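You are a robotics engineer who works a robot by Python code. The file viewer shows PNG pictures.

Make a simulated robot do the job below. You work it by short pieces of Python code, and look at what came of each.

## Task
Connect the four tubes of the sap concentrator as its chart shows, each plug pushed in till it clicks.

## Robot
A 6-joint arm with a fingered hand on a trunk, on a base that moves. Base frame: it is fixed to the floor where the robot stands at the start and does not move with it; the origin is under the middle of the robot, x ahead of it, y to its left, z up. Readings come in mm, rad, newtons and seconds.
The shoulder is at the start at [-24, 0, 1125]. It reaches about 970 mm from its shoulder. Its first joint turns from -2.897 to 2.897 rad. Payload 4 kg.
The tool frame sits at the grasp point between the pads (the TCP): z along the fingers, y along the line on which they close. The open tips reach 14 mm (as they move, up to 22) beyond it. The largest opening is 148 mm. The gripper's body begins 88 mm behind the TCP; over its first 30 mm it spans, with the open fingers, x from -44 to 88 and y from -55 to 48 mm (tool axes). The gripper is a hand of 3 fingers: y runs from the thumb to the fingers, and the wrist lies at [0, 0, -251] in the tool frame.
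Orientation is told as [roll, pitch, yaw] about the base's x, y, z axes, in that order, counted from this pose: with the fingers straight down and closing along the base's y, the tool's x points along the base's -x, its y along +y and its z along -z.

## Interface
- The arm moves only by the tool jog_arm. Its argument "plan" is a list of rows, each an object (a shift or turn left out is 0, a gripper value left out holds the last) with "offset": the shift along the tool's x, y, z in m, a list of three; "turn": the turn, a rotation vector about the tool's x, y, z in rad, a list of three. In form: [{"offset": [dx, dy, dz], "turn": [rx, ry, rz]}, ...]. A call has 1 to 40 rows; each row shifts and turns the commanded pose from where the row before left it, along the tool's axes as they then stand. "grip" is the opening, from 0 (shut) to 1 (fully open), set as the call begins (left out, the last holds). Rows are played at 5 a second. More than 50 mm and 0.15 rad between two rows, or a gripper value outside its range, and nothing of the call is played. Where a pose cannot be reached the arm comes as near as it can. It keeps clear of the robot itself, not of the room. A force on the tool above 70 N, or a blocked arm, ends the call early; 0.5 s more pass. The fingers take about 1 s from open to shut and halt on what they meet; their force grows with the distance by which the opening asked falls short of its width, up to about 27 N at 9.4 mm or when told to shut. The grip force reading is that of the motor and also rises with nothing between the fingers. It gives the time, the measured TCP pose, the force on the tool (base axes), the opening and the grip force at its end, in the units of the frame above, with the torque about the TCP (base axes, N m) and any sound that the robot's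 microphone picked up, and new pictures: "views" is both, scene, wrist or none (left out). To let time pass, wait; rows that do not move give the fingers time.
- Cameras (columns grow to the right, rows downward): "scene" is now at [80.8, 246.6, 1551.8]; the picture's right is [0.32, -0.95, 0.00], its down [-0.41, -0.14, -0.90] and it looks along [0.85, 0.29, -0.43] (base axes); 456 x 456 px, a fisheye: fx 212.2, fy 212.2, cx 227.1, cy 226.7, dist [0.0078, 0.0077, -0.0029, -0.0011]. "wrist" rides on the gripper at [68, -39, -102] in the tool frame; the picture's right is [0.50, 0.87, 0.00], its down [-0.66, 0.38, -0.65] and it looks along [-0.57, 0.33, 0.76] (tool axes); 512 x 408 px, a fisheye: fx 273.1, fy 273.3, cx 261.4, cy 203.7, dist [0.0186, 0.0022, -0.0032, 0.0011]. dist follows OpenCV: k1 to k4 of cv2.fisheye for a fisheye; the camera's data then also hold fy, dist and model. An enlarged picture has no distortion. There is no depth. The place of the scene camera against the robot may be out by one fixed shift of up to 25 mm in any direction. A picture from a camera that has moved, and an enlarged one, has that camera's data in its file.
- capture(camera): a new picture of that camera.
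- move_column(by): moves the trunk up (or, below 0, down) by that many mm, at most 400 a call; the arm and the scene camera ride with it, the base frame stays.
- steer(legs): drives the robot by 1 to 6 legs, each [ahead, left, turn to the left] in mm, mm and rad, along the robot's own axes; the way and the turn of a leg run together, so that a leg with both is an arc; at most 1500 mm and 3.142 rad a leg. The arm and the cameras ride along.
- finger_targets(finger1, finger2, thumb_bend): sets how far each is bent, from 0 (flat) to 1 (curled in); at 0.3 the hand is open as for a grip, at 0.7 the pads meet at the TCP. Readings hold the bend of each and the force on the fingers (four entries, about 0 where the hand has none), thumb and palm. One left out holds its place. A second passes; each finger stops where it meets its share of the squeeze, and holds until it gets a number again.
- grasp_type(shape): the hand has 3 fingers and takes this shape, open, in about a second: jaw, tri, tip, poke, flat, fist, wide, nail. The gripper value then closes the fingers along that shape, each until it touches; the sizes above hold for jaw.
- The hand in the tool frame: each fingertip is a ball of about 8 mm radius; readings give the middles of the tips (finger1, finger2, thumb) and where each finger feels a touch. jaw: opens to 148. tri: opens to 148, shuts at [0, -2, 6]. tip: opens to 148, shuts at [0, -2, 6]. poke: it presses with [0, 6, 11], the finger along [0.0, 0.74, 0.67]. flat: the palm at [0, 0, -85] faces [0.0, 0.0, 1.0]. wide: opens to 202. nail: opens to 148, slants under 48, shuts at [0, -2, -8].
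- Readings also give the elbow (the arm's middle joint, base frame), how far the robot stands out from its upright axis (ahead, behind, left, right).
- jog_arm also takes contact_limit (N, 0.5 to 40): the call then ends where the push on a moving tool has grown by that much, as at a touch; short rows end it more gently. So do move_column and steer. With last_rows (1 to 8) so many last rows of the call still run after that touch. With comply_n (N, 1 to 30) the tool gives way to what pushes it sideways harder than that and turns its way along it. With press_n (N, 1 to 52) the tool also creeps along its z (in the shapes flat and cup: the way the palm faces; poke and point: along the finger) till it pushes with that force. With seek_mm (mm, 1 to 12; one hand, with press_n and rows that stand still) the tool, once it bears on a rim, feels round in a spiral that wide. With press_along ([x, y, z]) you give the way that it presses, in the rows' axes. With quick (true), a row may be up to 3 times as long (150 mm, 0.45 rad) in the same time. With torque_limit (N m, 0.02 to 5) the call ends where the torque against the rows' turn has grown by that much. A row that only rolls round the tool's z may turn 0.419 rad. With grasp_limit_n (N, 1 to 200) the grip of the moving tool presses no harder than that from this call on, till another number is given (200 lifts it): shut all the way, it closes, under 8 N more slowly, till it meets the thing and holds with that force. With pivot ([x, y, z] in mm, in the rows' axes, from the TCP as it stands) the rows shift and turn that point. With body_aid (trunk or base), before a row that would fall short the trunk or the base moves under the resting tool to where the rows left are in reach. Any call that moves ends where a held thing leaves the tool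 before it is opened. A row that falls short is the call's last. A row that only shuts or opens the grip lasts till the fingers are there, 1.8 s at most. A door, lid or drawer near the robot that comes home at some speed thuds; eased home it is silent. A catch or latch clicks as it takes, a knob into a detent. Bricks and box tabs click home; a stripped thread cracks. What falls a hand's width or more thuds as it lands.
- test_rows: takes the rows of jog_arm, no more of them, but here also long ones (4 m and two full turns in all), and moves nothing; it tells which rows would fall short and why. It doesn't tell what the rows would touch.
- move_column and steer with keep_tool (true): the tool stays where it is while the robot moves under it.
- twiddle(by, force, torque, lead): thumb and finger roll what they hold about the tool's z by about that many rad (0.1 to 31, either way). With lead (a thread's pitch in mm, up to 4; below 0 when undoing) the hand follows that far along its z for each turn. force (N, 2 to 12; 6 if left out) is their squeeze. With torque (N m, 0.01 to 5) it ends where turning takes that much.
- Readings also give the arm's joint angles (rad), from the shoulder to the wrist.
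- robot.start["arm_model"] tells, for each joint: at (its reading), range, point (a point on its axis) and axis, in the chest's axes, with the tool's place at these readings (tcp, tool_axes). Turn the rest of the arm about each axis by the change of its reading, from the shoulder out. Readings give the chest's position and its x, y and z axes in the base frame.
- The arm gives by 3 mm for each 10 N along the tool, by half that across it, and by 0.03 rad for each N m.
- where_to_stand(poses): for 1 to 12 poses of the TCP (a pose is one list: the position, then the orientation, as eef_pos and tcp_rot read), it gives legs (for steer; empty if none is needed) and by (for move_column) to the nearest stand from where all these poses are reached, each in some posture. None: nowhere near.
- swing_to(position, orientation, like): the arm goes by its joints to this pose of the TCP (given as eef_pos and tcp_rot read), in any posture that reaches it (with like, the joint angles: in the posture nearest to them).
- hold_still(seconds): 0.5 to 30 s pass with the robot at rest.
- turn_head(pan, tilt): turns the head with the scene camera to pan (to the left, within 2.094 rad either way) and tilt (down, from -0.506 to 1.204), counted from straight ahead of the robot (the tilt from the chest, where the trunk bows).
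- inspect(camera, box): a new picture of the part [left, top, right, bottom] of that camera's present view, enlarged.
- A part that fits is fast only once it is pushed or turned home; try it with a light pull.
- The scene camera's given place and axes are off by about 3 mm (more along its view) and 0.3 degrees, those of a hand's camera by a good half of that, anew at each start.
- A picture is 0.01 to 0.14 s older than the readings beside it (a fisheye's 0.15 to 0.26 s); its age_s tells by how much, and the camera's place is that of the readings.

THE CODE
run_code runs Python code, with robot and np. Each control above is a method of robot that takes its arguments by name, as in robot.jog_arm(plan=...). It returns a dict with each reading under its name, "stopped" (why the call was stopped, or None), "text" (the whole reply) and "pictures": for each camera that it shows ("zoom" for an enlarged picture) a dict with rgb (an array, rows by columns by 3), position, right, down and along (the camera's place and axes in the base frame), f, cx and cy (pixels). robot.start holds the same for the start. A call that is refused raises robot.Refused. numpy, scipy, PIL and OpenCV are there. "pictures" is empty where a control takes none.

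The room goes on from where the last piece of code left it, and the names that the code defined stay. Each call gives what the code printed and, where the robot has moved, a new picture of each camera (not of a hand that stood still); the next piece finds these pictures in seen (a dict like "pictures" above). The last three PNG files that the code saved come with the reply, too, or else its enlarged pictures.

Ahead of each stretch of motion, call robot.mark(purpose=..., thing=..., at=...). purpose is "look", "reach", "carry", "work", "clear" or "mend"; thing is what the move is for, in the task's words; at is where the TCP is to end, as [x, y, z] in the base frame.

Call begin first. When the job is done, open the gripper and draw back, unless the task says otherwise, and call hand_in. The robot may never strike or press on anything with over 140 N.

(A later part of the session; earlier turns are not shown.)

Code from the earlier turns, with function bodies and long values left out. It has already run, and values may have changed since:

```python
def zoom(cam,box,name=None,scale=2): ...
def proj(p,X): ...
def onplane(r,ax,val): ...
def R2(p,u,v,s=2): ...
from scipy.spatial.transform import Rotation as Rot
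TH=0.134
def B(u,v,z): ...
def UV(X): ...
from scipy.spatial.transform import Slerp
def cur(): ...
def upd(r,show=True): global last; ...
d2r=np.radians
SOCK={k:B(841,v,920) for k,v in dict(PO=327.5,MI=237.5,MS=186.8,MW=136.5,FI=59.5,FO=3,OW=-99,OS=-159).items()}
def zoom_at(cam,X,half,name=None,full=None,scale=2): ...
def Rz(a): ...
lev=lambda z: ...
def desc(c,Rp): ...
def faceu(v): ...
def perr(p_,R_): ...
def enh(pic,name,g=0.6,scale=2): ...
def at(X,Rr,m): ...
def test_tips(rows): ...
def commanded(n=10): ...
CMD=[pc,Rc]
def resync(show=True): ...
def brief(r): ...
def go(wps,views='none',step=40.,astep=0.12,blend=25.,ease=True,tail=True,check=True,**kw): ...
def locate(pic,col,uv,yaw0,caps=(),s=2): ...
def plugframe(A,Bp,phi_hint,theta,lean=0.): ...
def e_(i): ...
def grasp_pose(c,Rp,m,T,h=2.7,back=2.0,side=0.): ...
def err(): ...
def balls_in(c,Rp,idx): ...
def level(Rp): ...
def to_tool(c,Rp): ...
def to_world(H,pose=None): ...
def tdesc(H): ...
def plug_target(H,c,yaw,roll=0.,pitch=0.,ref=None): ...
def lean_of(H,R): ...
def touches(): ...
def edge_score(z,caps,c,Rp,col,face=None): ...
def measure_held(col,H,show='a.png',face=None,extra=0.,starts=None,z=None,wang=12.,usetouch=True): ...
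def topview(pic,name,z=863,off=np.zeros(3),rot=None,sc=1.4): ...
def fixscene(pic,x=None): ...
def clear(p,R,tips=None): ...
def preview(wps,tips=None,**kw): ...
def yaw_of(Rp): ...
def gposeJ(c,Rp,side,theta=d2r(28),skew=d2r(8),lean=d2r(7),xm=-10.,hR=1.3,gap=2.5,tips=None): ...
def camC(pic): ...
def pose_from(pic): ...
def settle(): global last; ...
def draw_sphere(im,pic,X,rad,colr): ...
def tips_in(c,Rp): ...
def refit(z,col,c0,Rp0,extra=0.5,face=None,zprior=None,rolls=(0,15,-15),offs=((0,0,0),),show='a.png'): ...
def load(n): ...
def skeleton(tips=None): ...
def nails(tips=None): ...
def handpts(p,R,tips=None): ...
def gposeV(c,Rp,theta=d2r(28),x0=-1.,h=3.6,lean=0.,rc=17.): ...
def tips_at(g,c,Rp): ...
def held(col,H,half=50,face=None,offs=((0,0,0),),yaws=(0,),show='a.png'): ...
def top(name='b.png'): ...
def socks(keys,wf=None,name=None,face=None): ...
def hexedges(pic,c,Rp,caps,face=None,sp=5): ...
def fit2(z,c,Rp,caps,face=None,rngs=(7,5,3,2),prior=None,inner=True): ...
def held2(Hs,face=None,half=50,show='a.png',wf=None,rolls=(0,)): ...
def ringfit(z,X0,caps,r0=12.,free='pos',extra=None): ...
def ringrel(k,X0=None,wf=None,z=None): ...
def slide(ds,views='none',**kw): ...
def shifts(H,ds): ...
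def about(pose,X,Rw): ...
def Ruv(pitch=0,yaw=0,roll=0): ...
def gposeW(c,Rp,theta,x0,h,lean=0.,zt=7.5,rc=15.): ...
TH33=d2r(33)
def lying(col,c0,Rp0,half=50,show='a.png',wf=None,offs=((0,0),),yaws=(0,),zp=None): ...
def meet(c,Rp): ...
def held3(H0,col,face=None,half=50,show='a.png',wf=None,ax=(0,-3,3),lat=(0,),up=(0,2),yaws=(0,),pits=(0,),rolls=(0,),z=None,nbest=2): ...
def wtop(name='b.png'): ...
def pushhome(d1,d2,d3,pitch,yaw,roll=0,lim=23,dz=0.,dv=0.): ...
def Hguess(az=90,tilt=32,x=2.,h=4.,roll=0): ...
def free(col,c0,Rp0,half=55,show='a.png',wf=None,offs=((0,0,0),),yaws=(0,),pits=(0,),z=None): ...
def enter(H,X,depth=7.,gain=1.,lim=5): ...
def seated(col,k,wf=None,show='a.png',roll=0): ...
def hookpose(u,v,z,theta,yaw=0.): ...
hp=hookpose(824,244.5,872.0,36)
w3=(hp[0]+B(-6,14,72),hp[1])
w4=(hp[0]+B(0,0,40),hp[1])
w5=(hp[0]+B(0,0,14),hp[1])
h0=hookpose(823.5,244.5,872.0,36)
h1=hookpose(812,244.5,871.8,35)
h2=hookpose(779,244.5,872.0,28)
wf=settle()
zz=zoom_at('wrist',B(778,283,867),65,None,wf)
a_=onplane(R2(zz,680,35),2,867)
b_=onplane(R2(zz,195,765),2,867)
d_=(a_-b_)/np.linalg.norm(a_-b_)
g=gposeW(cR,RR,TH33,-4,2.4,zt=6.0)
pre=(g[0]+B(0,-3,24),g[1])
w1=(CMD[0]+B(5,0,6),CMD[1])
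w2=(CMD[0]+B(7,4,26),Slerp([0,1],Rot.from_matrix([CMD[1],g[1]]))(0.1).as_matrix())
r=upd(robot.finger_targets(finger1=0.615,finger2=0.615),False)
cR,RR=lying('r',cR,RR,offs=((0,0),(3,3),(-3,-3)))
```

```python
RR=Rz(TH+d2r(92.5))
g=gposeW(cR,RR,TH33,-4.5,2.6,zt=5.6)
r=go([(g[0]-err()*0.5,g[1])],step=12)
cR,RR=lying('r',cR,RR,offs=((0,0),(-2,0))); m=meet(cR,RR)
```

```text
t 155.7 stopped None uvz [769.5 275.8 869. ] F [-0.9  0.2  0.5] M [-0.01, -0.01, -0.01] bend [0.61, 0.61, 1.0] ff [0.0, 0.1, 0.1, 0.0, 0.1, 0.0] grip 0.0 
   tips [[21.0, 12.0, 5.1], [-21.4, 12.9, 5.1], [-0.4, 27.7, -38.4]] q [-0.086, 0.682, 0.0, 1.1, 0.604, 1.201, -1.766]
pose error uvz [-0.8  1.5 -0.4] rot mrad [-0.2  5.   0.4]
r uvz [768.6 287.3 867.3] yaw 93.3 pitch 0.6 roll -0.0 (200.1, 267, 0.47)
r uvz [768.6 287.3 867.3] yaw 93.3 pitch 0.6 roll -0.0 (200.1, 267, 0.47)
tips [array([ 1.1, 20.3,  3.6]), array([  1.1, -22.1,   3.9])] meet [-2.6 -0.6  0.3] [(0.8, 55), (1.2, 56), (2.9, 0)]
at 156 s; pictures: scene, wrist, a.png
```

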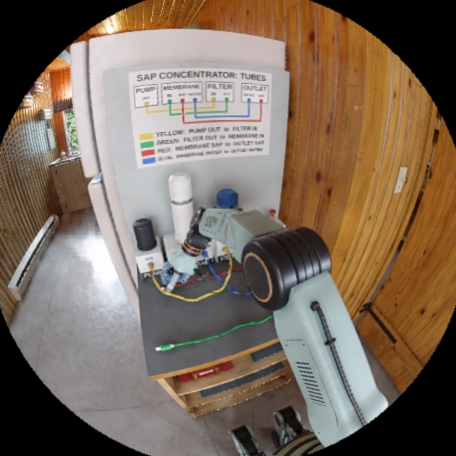

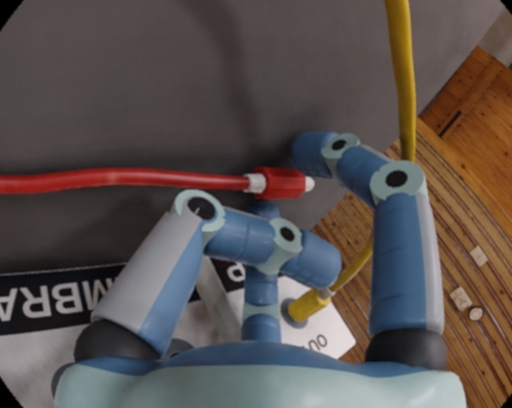

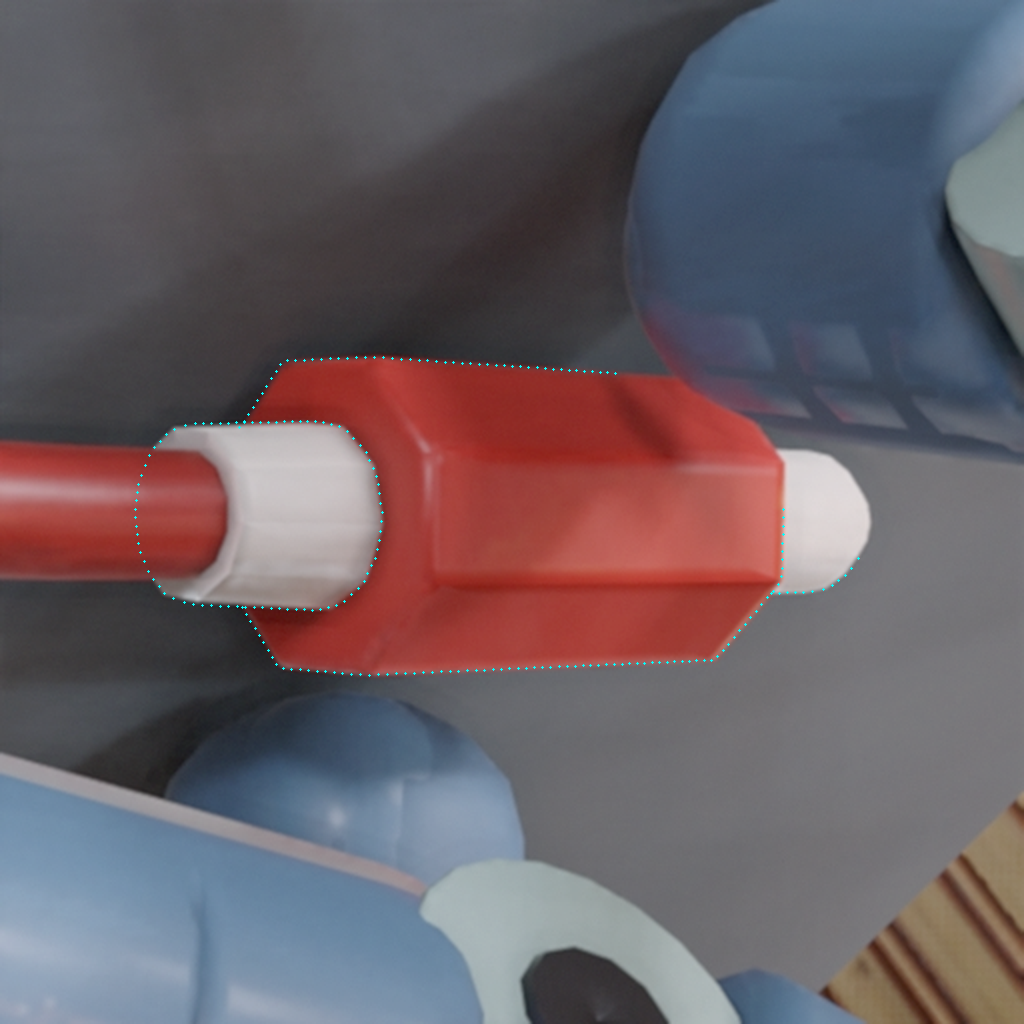

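```python
r=slide([(0,-1.5,1.6)])
cR,RR=lying('r',cR,RR,show=None); m=meet(cR,RR)
if m[2]<3.2 and abs(m[1])<2:
    r=upd(robot.finger_targets(finger1=0.775,finger2=0.775),False); brief(r)
    H,z=held3(Hguess(90,33,3,3),'r',ax=(0,-2.5,2.5),up=(0,))
```

```text
t 156.3 stopped None uvz [770.2 274.  869. ] F [0.8 0.3 0.2] M [-0.02, -0.01, 0.03] bend [0.61, 0.61, 1.0] ff [0.0, 0.0, 0.1, 0.1, 0.0, 0.0] grip 0.1 
   tips [[21.0, 12.0, 5.1], [-21.4, 12.9, 5.1], [-0.4, 27.7, -38.4]] q [-0.082, 0.682, 0.0, 1.093, 0.602, 1.208, -1.763]
pose error uvz [-0.1  1.2 -2. ] rot mrad [-0.2  5.   0.4]
r uvz [769.  288.2 867. ] yaw 93.3 pitch 0.6 roll -0.2 (183.1, 256, 0.42)
tips [array([ 0.2, 20.2,  5.5]), array([  0.2, -22.2,   5.7])] meet [-3.4 -0.7  2.1] [(2.4, 55), (2.7, 56), (4.4, 0)]
t 157.6 stopped None uvz [769.7 273.1 871.1] F [-0.6  0.6  1.2] M [0.04, -0.01, 0.03] bend [0.69, 0.69, 1.0] ff [11.1, 12.4, 0.0, 0.1, 0.0, 0.1] grip 12.0 
   tips [[13.2, 3.2, 2.7], [-13.1, 3.2, 2.5], [0.2, 28.1, -40.1]] q [-0.082, 0.682, 0.0, 1.093, 0.604, 1.208, -1.765]
   >> ['mean force: [-0.34, 0.45, 1.14]', 'touch: [[7.4, 3.0, 4.2], [-8.7, 2.2, 5.3], -]']
uvz [771.4 283.1 866.1] yaw 94.2 pitch 0.3 roll 6.5 tip [769.5 310.  866.2] (147.8, 195, 0.52) in tool c [-1.5  3.8  8. ] az 87.8 tilt 32.8
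uvz [771.4 283.1 866.1] yaw 94.2 pitch 0.3 roll 6.5 tip [769.5 310.  866.2] (147.8, 195, 0.52) in tool c [-1.5  3.8  8. ] az 87.8 tilt 32.9
tips [array([-2.9, 14.8,  4.1]), array([ -3.9, -11.5,   4.2])] touch [array([-2.5,  9. ,  2.7]), array([-3.1, -7.1,  1.3])]
at 158 s; pictures: scene, wrist, a.png
```

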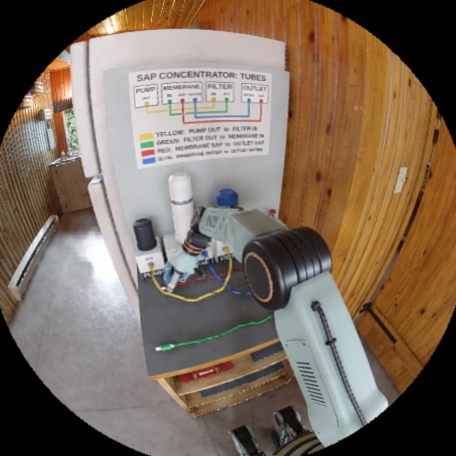

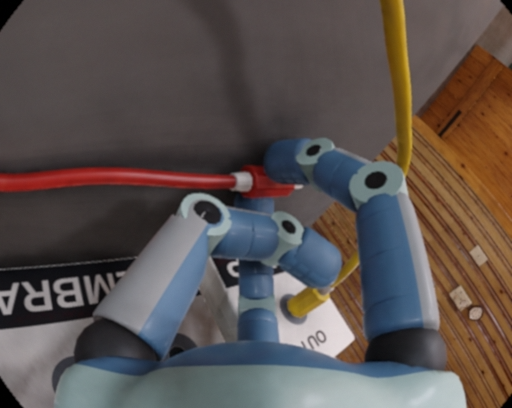

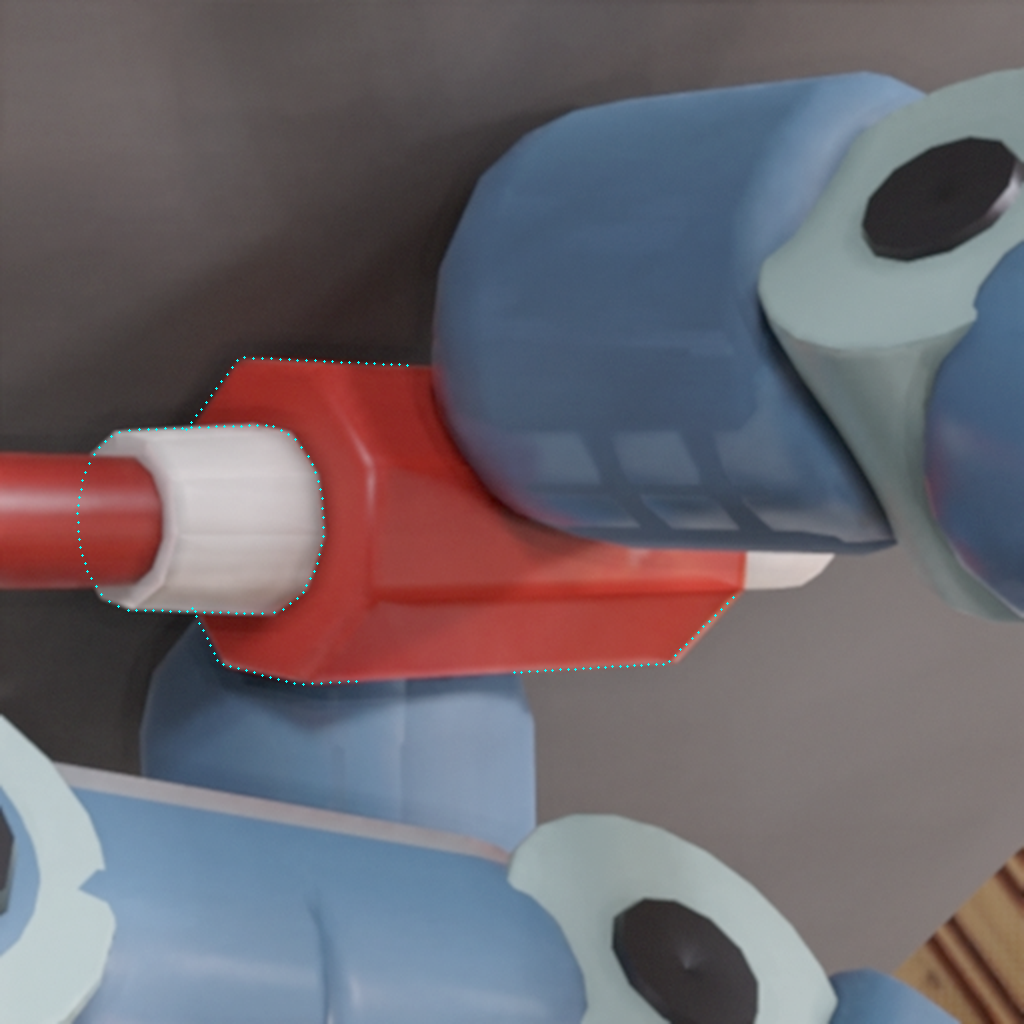

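```python
robot.mark(purpose='carry',thing='red plug to MEMBRANE SAP',at=[float(x) for x in plug_target(H,SOCK['MS']-B(13,0,0),0.)[0]])
w0=(CMD[0]+B(0,-1,15),CMD[1]); w1=plug_target(H,B(776,270,905),d2r(60)); w2=plug_target(H,B(785,228,917),d2r(16)); w3=plug_target(H,B(793,192,919.3),d2r(-3),pitch=d2r(-2)); w4=plug_target(H,B(801,185.5,919.3),d2r(-4),pitch=d2r(-2))
preview([w0,w1,w2,w3,w4],step=24,astep=0.125,blend=8)
r=go([w0,w1,w2,w3,w4],step=24,astep=0.125,blend=8)
wf=settle(); z=zoom_at('wrist',to_world(H)[0],50,None,wf); zs={k:zoom_at('wrist',SOCK[k],45,None,wf) for k in('MS','MI')}
H,z=held3(Hguess(85,31,3,4,8),'r',ax=(0,-2),up=(0,),yaws=(0,),face=841,wf=wf,z=z)
XR={k:ringrel(k,SOCK[k]+B(1,-1,1),wf,zs[k]) for k in zs}
_=top()
```

```text
17 rows; table (11.5, 55) box (18.7, 26) wall [330.3, 328.9, 329.1] (328.9, 52) | end ([(53.0, 56), (53.3, 55), (55.4, 6)], [(29.7, 1), (30.2, 2), (31.5, 0)], [(387.9, 10)])
every row is in reach
t 161.5 stopped None uvz [794.3 189.1 924.7] F [-0.7  0.1  0.2] M [0.02, -0.03, 0.01] bend [0.7, 0.69, 1.0] ff [10.6, 10.8, 0.0, 0.0, 0.1, 0.0] grip 11.0 
   tips [[12.4, 3.1, 2.0], [-13.5, 2.2, 3.4], [0.2, 28.1, -40.1]] q [-0.222, 0.342, 0.0, 1.546, -0.353, 0.555, 0.562]
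   >> ['touch: [[6.9, 3.4, 2.6], [-7.8, 1.9, 3.2], -]']
pose error uvz [0.5 1.4 0.5] rot mrad [-0.2  1.1  3. ]
uvz [800.1 186.2 919.9] yaw -3.2 pitch -0.2 roll 8.9 tip [827.1 184.7 919.8] (144.0, 197, 0.48) in tool c [-1.9  3.1  8.1] az 87.0 tilt 31.1
uvz [800.1 186.2 919.9] yaw -3.2 pitch -0.2 roll 8.9 tip [827.1 184.7 919.8] (144.0, 197, 0.48) in tool c [-1.9  3.1  8.1] az 87.0 tilt 31.1
tips [array([-2.5, 14.3,  5.5]), array([ -3.7, -11.5,   3.3])] touch [array([-2.2,  8.8,  5. ]), array([-3.8, -5.8,  3.4])]
MI [838.8 235.2 920.1] (123, 0.2)
at 162 s; pictures: scene, wrist, a.png, b.png
```

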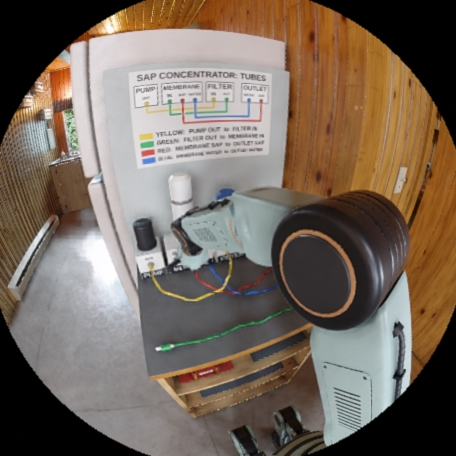

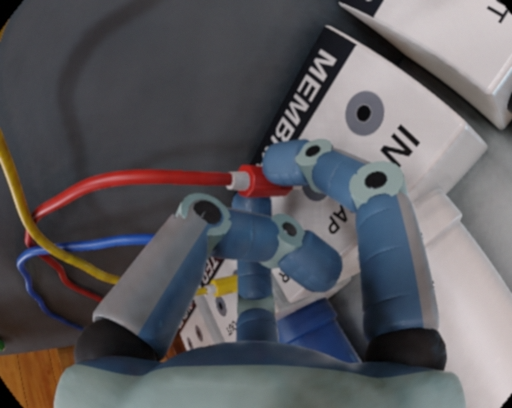

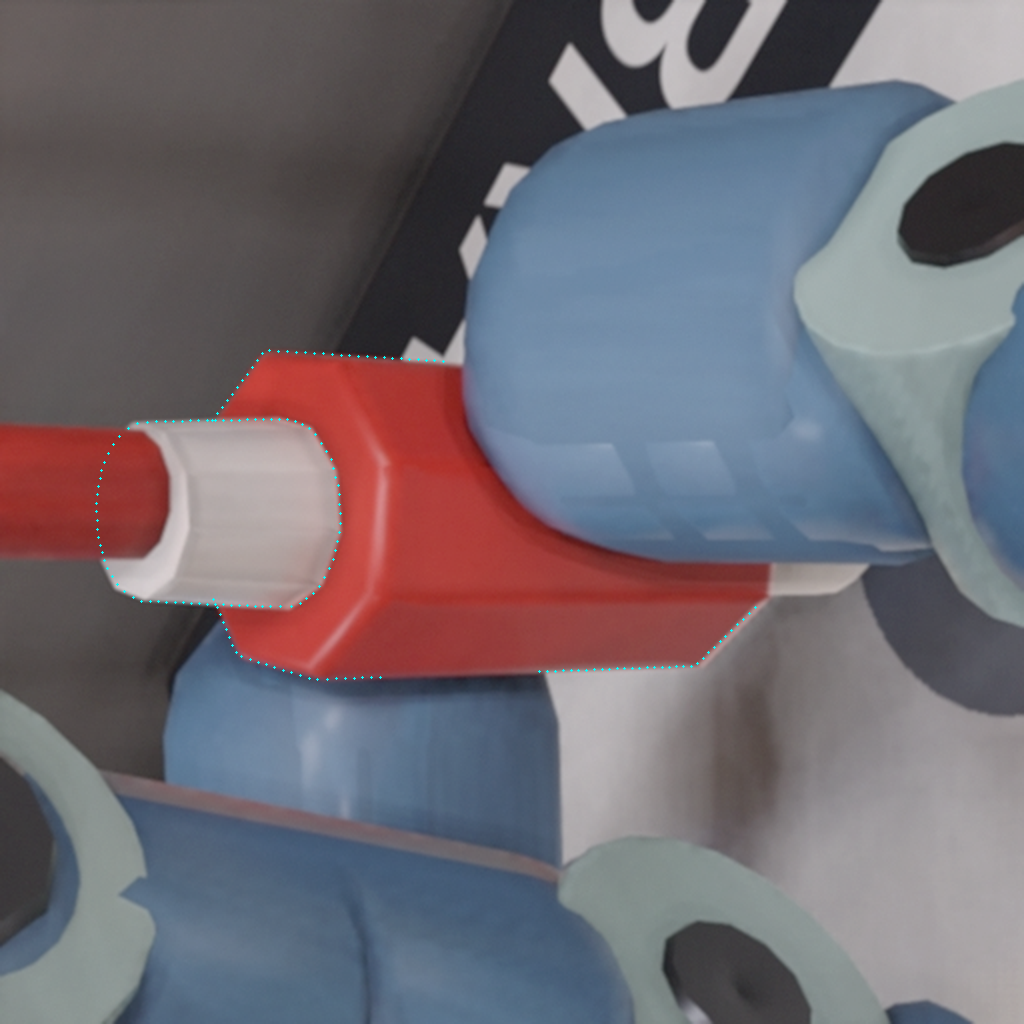

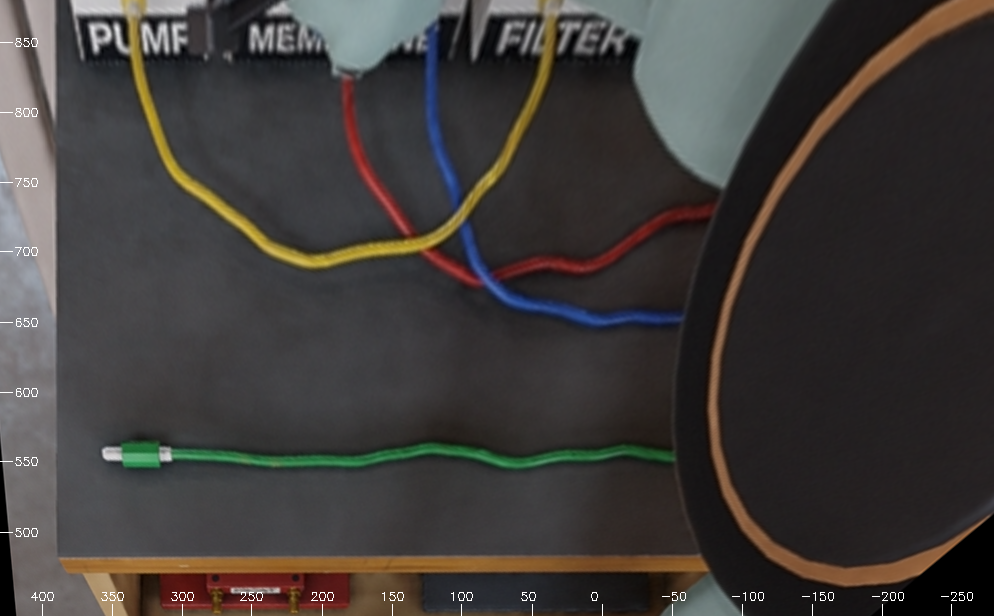

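```python
robot.mark(purpose='work',thing='push red plug into MEMBRANE SAP',at=[float(x) for x in CMD[0]+B(26,0,0)])
r=enter(H,XR['MI']+B(0.3,-50.2,0),depth=7.5)
def look_in(col,keys,H0,ax=(0,-2)):
    wf=settle(); z=zoom_at('wrist',to_world(H0)[0],50,None,wf); zs={k:zoom_at('wrist',SOCK[k],45,None,wf) for k in keys}
    global H
    H,z=held3(H0,col,ax=ax,up=(0,),face=840,wf=wf,z=z)
    return {k:ringrel(k,SOCK[k]+B(0.5,-0.7,1.3),wf,zs[k]) for k in zs}
XR=look_in('r',('MS','MI'),H); print(clear(*cur()))
```

```text
turn [3.4 0.2] shift [12.1  0.3  0.3]
t 163.4 stopped None uvz [812.7 185.6 925. ] F [-3.1  0.1  0.8] M [-0.03, -0.02, 0.03] bend [0.7, 0.69, 1.0] ff [10.9, 10.8, 0.0, 0.0, 0.0, 0.0] grip 11.4 
   tips [[12.5, 2.1, 2.0], [-13.6, 0.6, 2.5], [0.2, 28.1, -40.1]] q [-0.195, 0.382, 0.0, 1.473, -0.258, 0.569, 0.41]
   >> ['touch: [[6.9, 1.7, 2.5], [-9.2, 1.5, 2.9], -]']
pose error uvz [-0.5 -0.4  0.7] rot mrad [-1.5  2.4 -1.1]
uvz [818.5 183.9 919.8] yaw 0.4 pitch -1.2 roll 9.9 tip [845.5 184.1 919.3] (125.5, 198, 0.41) in tool c [-2.1  2.2  7.4] az 86.6 tilt 32.0
uvz [818.6 183.9 919.8] yaw 0.5 pitch -1.0 roll 10.0 tip [845.6 184.1 919.3] (119.0, 195, 0.44) in tool c [-2.2  2.2  7.5] az 86.4 tilt 31.9
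tips [array([-2.1, 14.7,  4.9]), array([ -4.5, -11.3,   3.1])] touch [array([-2.5,  9.1,  4.1]), array([-3.3, -7. ,  3.4])]
MS [839.7 185.1 920.1] (35, 0.14)
MI [840.8 234.1 919.3] (122, 0.2)
([(52.5, 56), (54.3, 55), (55.0, 6)], [(12.6, 1), (13.1, 2), (14.5, 0)], [(382.4, 52)])
at 163 s; pictures: scene, wrist, a.png
```

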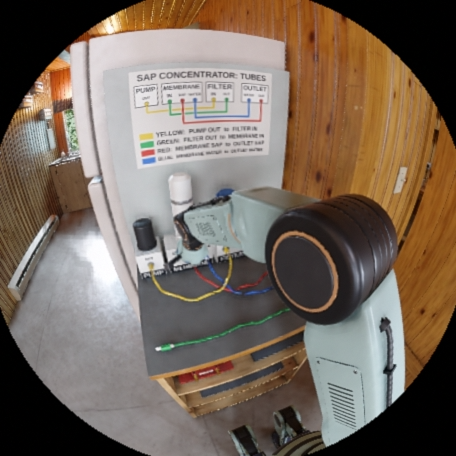

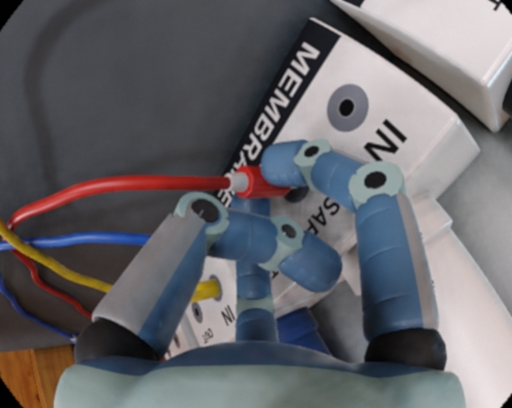

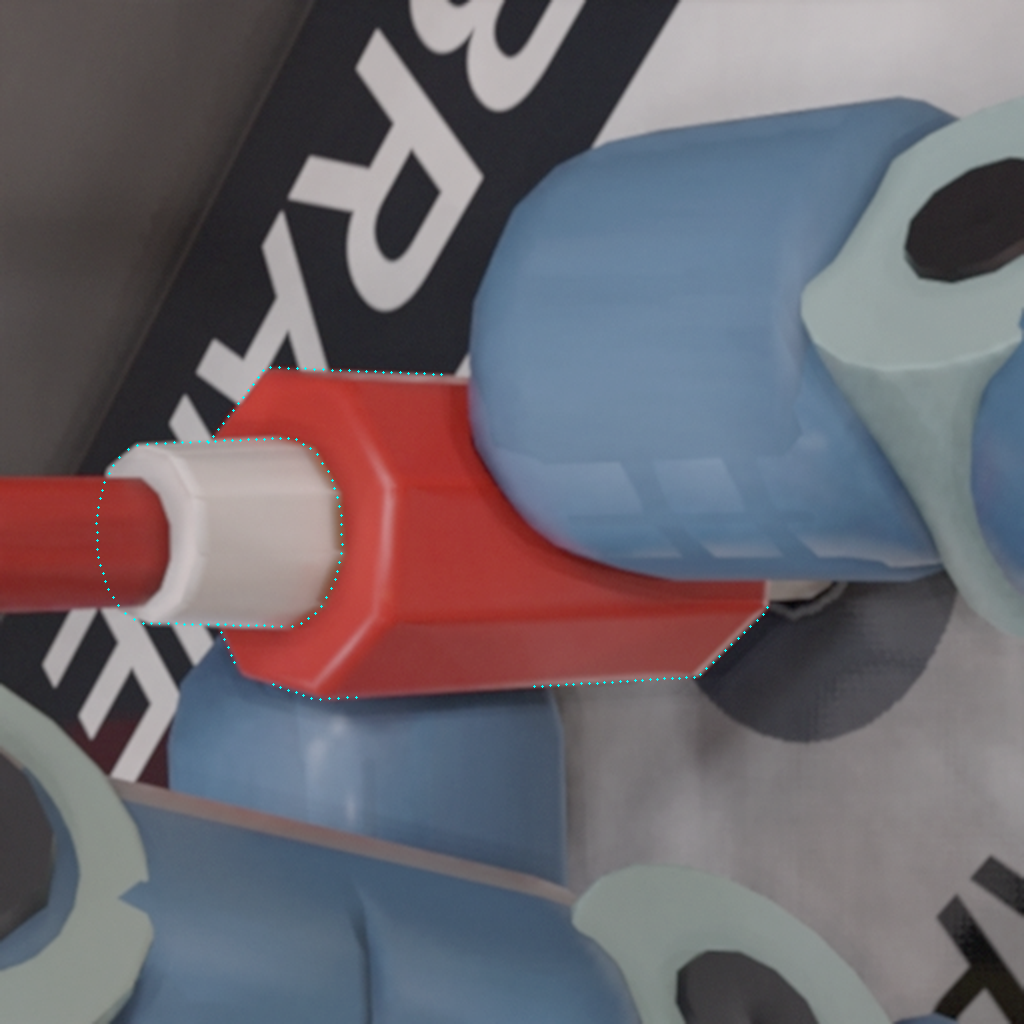

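```python
r=pushhome(7,7,12.5,4,2,dz=-0.3)
if 'snap' in r['text']:
    r=slide([(-5,0,0),(-6,0,0),(-5,0,0),(-4,0,0),(-2,0,0)])
XR=look_in('r',('MS','MI'),Hguess(88,35,0,4,10),ax=(0,-2,2)); print(UV(CMD[0]))
```

```text
end clearance [(-5.8, 1), (-5.7, 0), (-5.3, 2)]
t 166.1 stopped None uvz [833.5 185.9 926.2] F [-19.4   1.5   3.4] M [0.06, -0.03, 0.03] bend [0.73, 0.71, 1.0] ff [18.5, 14.7, 0.0, 0.1, 0.0, 0.1] grip 16.5 
   tips [[11.0, -6.9, -1.2], [-13.8, -5.8, -0.6], [0.2, 28.1, -40.1]] q [-0.183, 0.412, 0.0, 1.45, -0.258, 0.49, 0.374]
   >> ['touch: [[5.4, -6.3, -0.2], [-9.3, -5.2, 0.5], -]', 'heard: snap']
pose error uvz [-6.  -0.1  2.1] rot mrad [-0.5  6.1 -1.4]
t 167.6 stopped None uvz [819.2 185.1 922.6] F [7.  0.3 0.5] M [-0.01, 0.01, 0.05] bend [0.69, 0.67, 1.0] ff [10.5, 10.2, 0.0, 0.0, 0.0, 0.0] grip 10.4 
   tips [[12.7, 4.8, 3.2], [-14.5, 3.9, 4.0], [0.2, 28.1, -40.1]] q [-0.188, 0.37, 0.0, 1.529, -0.291, 0.45, 0.414]
   >> ['touch: [[6.7, 4.0, 3.6], [-8.4, 4.2, 4.9], -]']
pose error uvz [ 1.6 -0.9 -1.5] rot mrad [-0.5  3.1 -2.5]
uvz [828.3 184.1 918.6] yaw 2.8 pitch 4.3 roll 9.8 tip [855.2 185.4 920.6] (110.2, 193, 0.66) in tool c [-2.5  4.4  8.7] az 86.1 tilt 30.7
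uvz [828.3 184.1 918.6] yaw 2.7 pitch 4.2 roll 9.8 tip [855.2 185.3 920.5] (110.2, 189, 0.66) in tool c [-2.5  4.4  8.8] az 86.2 tilt 30.8
tips [array([-2. , 15.2,  5.1]), array([ -3.8, -11.9,   3.3])] touch [array([-2.7,  9.3,  4.2]), array([-2.7, -5.8,  2.9])]
MS [839.3 185.7 920.4] (27, 0.19)
MI [839.6 235.4 920. ] (121, 0.23)
[817.55 185.98 924.09]
at 168 s; pictures: scene, wrist, a.png
```

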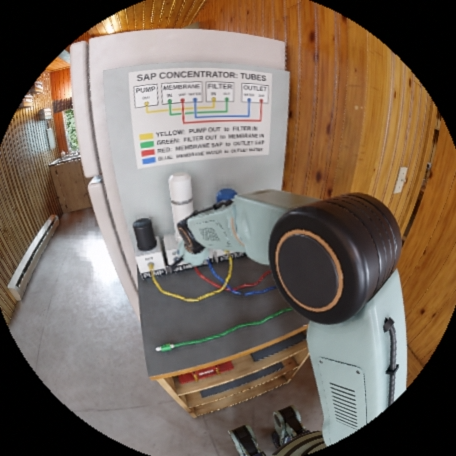

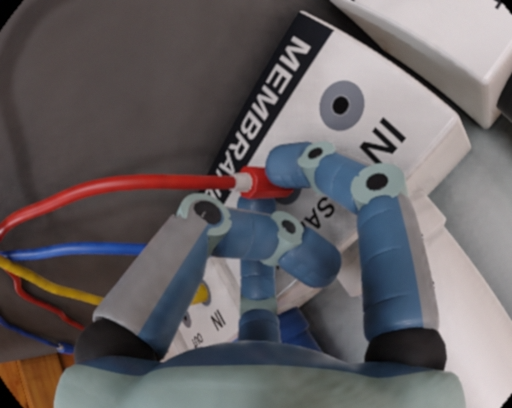

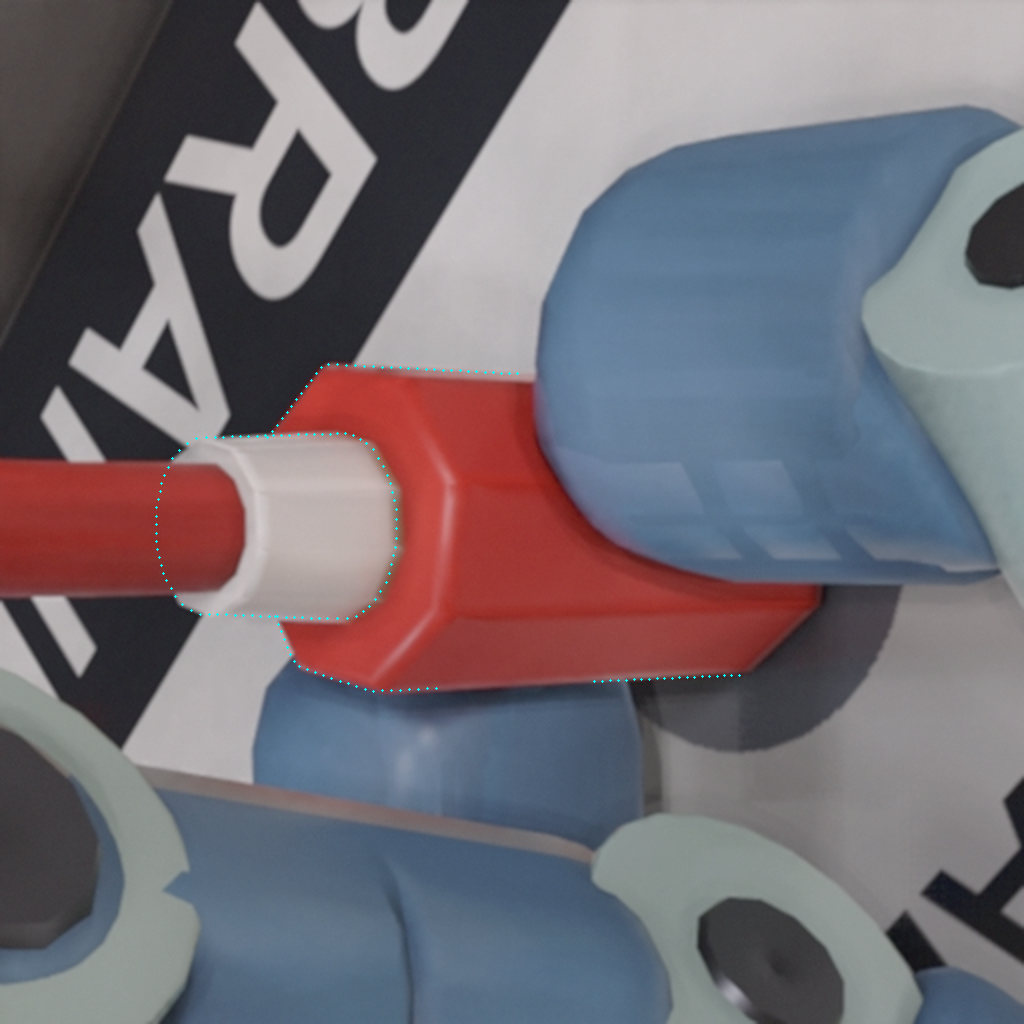

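```python
robot.mark(purpose='clear',thing='red plug in MEMBRANE SAP',at=[float(x) for x in CMD[0]+B(-25,0,34)])
r=upd(robot.finger_targets(finger1=0.635,finger2=0.635),False); brief(r)
seated('r','MS',roll=10,show='c.png')
zz=fixscene(zoom('scene',[135,325,195,370]))
cG,RG=locate(zz,'g',(proj(zz,B(553,330,867))+0.5)*2,90); cG=cG+B(2.5,0,0); cG[2]=867
g=gposeW(cG,RG,TH33,-4.5,2.6,zt=6.0); pre=(g[0]+B(0,-4,26),g[1])
w1=(CMD[0]+B(-10,0,5),CMD[1]); w2=(CMD[0]+B(-26,1,34),CMD[1])
Rm=Slerp([0,1],Rot.from_matrix([CMD[1],g[1]]))(0.55).as_matrix()
w3=(B(650,260,958),Rm)
preview([w1,w2,w3,pre],step=32,blend=10)
```

```text
t 168.9 stopped None uvz [816.3 185.6 924.1] F [-0.2 -0.4  0.1] M [-0.02, 0.01, 0.01] bend [0.63, 0.63, 1.0] ff [0.0, 0.0, 0.0, 0.0, 0.0, 0.1] grip 0.0 
   tips [[18.3, 9.5, 6.0], [-19.0, 10.7, 5.3], [-0.3, 28.0, -38.3]] q [-0.19, 0.365, 0.0, 1.538, -0.291, 0.45, 0.414]
   >> ['mean force: [1.13, 0.23, -0.11]']
r uvz [829.1 184.6 918.6] yaw 2.6 pitch 4.6 roll 6.1 (126.2, 231, 0.65) | ring (array([839.8, 186.5, 920.6]), (39, 0.16), 'rel', array([-10.7,  -1.9,  -2. ]))
g uvz [553.1 328.5 867.7] yaw 89.6 pitch 0.0 roll 0.0 (71, 0.141859858701299)
16 rows; table (26.5, 55) box (14.4, 57) wall [377.4, 377.5, 371.0] (347.1, 52) | end ([(26.5, 55), (27.8, 56), (28.7, 0)], [(229.2, 10), (230.2, 9), (235.6, 26)], [(368.8, 52)])
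every row is in reach
at 169 s; pictures: scene, wrist, c.png
```

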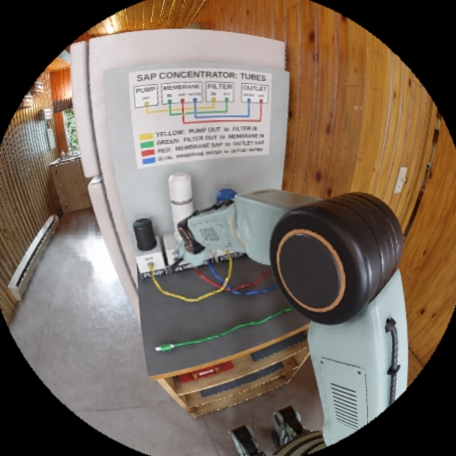

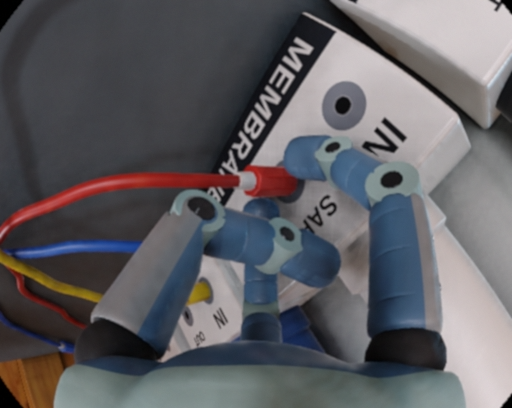

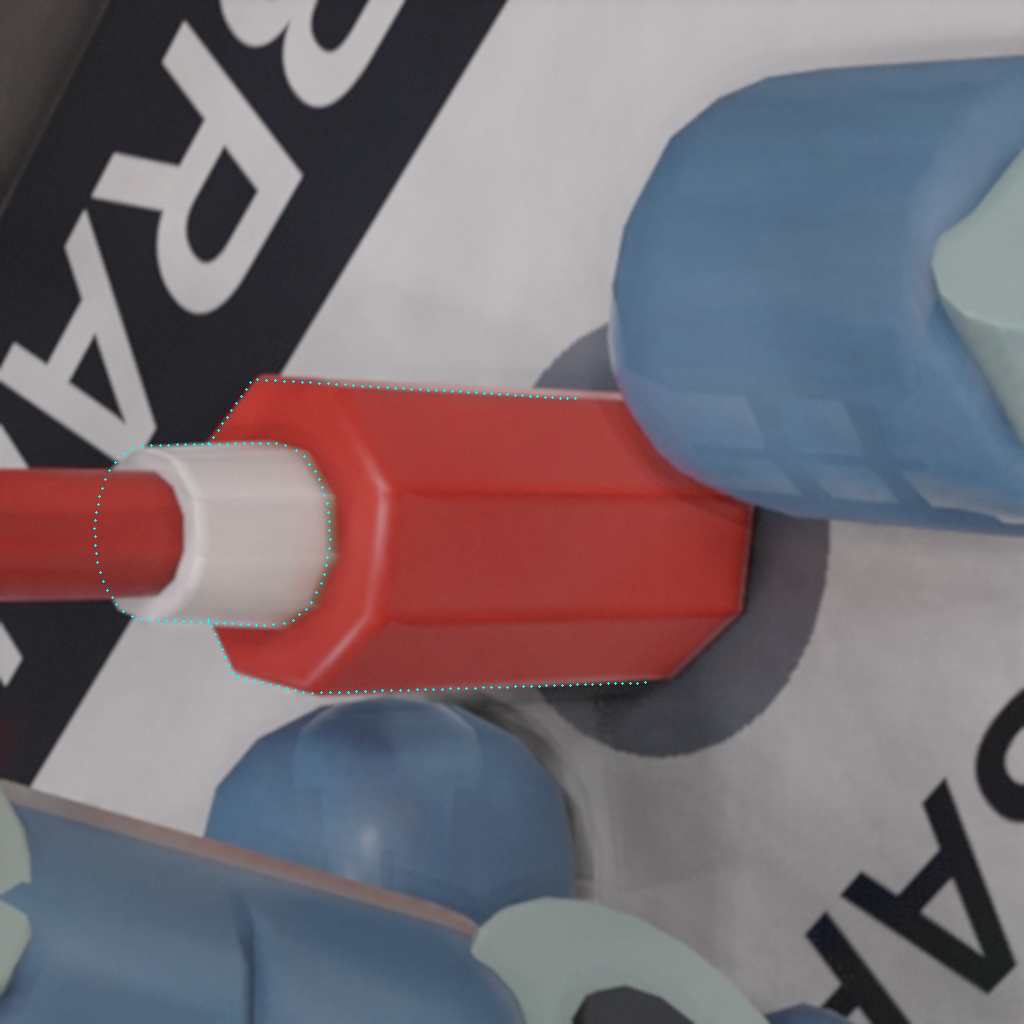

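```python
robot.mark(purpose='reach',thing='green tube, left plug',at=[float(x) for x in g[0]])
r=go([w1,w2,w3,pre],step=32,blend=10)
if not r['stopped']:
    cG,RG=lying('g',cG,RG,offs=((0,0),(3,-2),(-3,2)))
```

```text
t 172.5 stopped None uvz [553.9 310.5 894.9] F [ 0.2 -0.4 -0.9] M [-0.03, -0.01, -0.01] bend [0.63, 0.63, 1.0] ff [0.0, 0.0, 0.1, 0.0, 0.1, 0.1] grip 0.1 
   tips [[18.3, 9.5, 6.0], [-18.2, 10.9, 5.9], [-0.3, 28.0, -38.3]] q [-0.223, 0.124, 0.0, 2.021, 0.75, 0.805, -1.876]
pose error uvz [-1.5  0.  -1.6] rot mrad [-1.  -2.  -5.8]
g uvz [553.1 328.4 867. ] yaw 90.4 pitch 0.8 roll -0.6 (177.2, 241, 0.4)
g uvz [553.1 328.4 867. ] yaw 90.4 pitch 0.8 roll -0.6 (177.2, 241, 0.4)
at 173 s; pictures: scene, wrist, a.png
```

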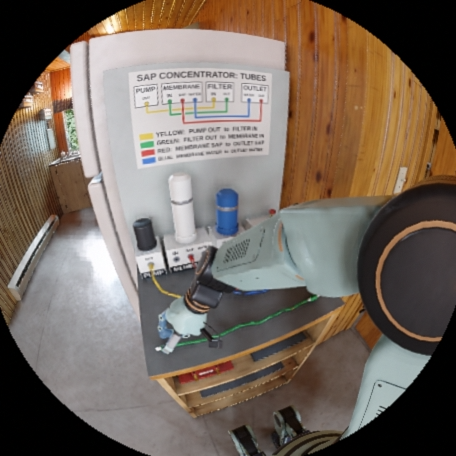

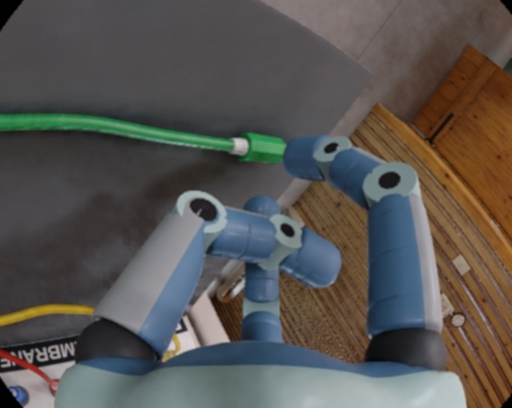

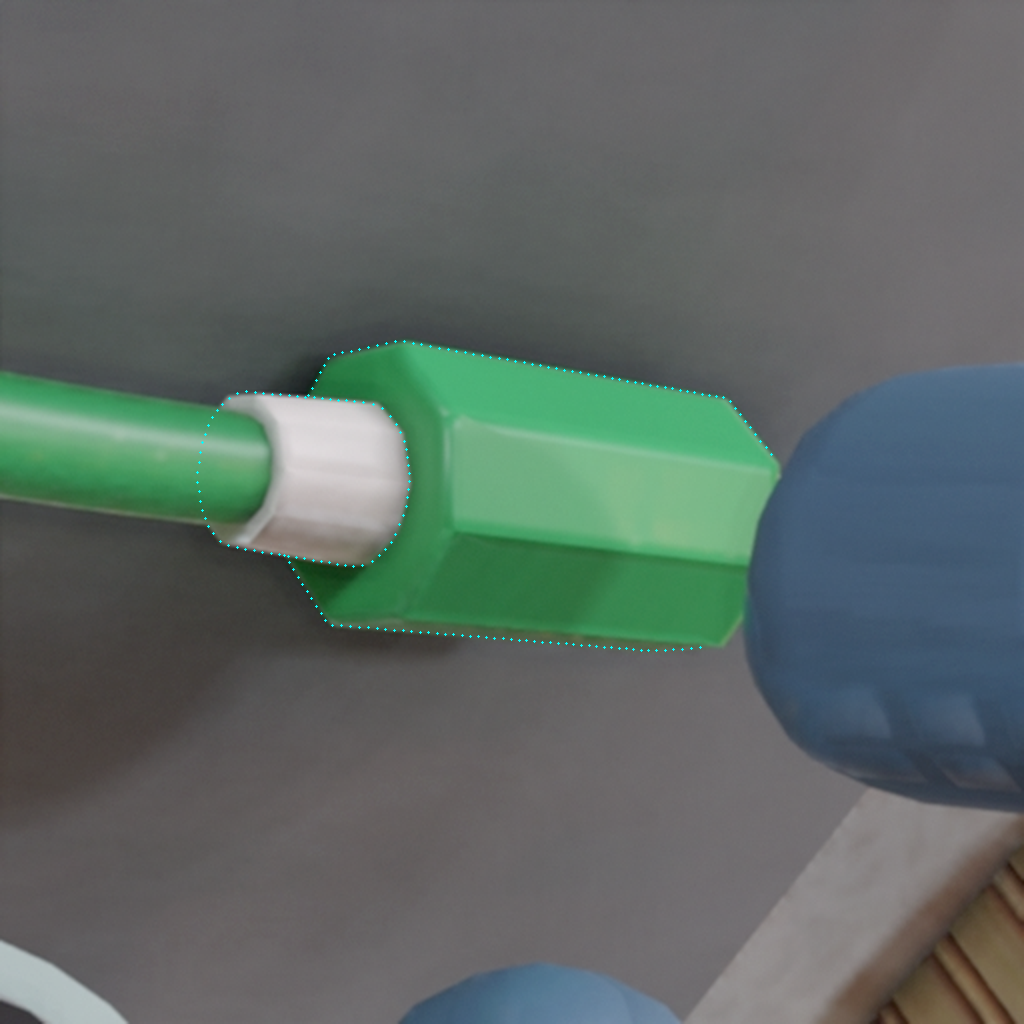

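```python
g=gposeW(cG,RG,TH33,-4.5,2.8,zt=6.0)
r=go([(g[0]-err()*0.4,g[1])],step=12)
cG,RG=lying('g',cG,RG,offs=((0,0),(-2,0))); m=meet(cG,RG)
```

```text
t 173.8 stopped None uvz [553.3 314.7 873. ] F [ 0.1 -0.1  0.5] M [-0.02, -0.03, 0.05] bend [0.63, 0.63, 1.0] ff [0.1, 0.0, 0.0, 0.1, 0.0, 0.0] grip 0.2 
   tips [[18.3, 9.5, 6.0], [-18.2, 10.9, 5.9], [-0.3, 28.0, -38.3]] q [-0.229, 0.171, 0.0, 2.033, 0.787, 0.768, -1.944]
pose error uvz [-0.8  0.4  1.9] rot mrad [ 2.   0.  -2.1]
g uvz [554.2 329.2 867.2] yaw 90.3 pitch 0.8 roll -1.3 (169.3, 242, 0.4)
g uvz [554.2 329.2 867.2] yaw 90.3 pitch 0.8 roll -1.3 (169.3, 242, 0.4)
tips [array([-2.1, 19.6,  5. ]), array([ -1. , -16.9,   5.8])] meet [-3.8  1.3  3.9] [(1.9, 55), (2.8, 56), (4.1, 0)]
at 174 s; pictures: scene, wrist, a.png
```

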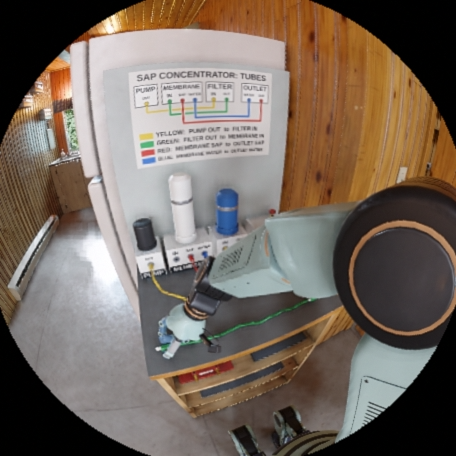

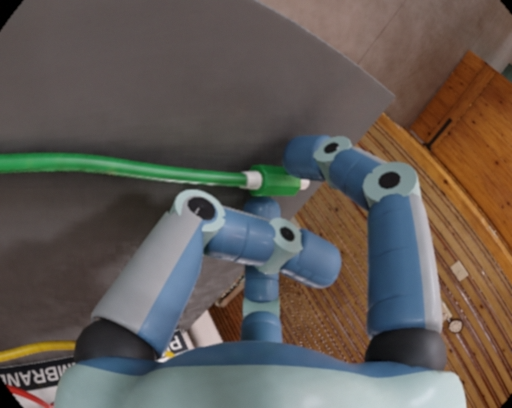

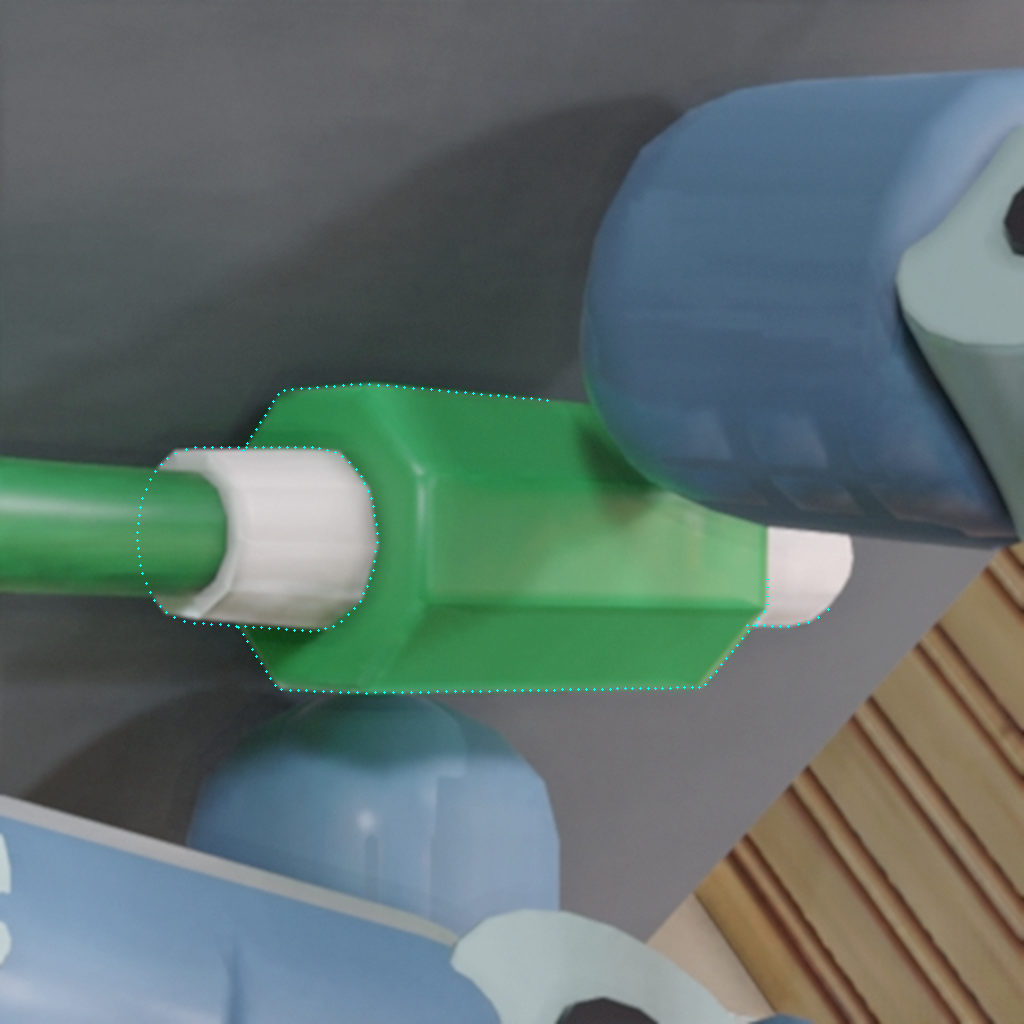

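```python
r=slide([(0.4,0,-1.8)])
cG,RG=lying('g',cG,RG,show=None); m=meet(cG,RG)
if 0.8<m[2]<3.1 and abs(m[1])<2.5:
    r=upd(robot.finger_targets(finger1=0.775,finger2=0.775),False); brief(r)
    H,z=held3(Hguess(90,33,3,3.5),'g',ax=(0,-2.5,2.5),up=(0,))
```

```text
t 174.4 stopped None uvz [555.6 314.9 869.8] F [-0.8  0.3  0.5] M [-0.01, -0.05, 0.01] bend [0.63, 0.63, 1.0] ff [0.4, 0.9, 0.1, 0.0, 0.0, 0.0] grip 0.9 
   tips [[18.3, 9.5, 6.0], [-18.2, 10.9, 5.9], [-0.3, 28.0, -38.3]] q [-0.227, 0.178, 0.0, 2.03, 0.792, 0.766, -1.95]
   >> ['touch: [[18.7, 6.3, 15.4], [-19.3, 6.9, 16.3], -]']
pose error uvz [1.1 0.6 0.5] rot mrad [ 2.1 -2.  -2.1]
g uvz [554.7 328.  867.2] yaw 90.2 pitch 0.7 roll -1.3 (176.9, 234, 0.41)
tips [array([-1.5, 18.2,  2.5]), array([ -0.3, -18.3,   3.4])] meet [-3.1 -0.1  1.4] [(-0.4, 55), (0.5, 56), (1.8, 0)]
t 175.7 stopped None uvz [555.5 314.7 871.5] F [-1.   2.7  5.6] M [0.08, -0.07, 0.04] bend [0.67, 0.66, 1.0] ff [4.1, 9.9, 0.0, 0.0, 0.0, 0.1] grip 7.3 
   tips [[13.2, 5.4, 4.2], [-14.6, 7.2, 5.3], [-0.3, 28.0, -38.3]] q [-0.227, 0.175, 0.0, 2.032, 0.794, 0.768, -1.953]
   >> ['mean force: [-0.8, 0.84, 4.51]', 'touch: [[8.4, 6.9, 5.3], [-11.1, 3.9, 10.1], -]']
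uvz [554.1 324.  868.8] yaw 94.6 pitch -5.5 roll -1.0 tip [551.9 350.8 866.2] (116.8, 169, 0.34) in tool c [0.5 6.  7. ] az 84.5 tilt 38.7
uvz [555.6 325.5 867.3] yaw 101.6 pitch -0.3 roll 5.4 tip [550.2 351.9 867.2] (112.9, 212, 0.57) in tool c [-1.   6.4  9. ] az 76.6 tilt 32.9
tips [array([-1.1, 12.8,  2. ]), array([ -1.1, -15. ,   2.1])] touch [array([0.4, 7.9, 1.9]), array([ -0.9, -11.6,  -3.7])]
at 176 s; pictures: scene, wrist, a.png
```

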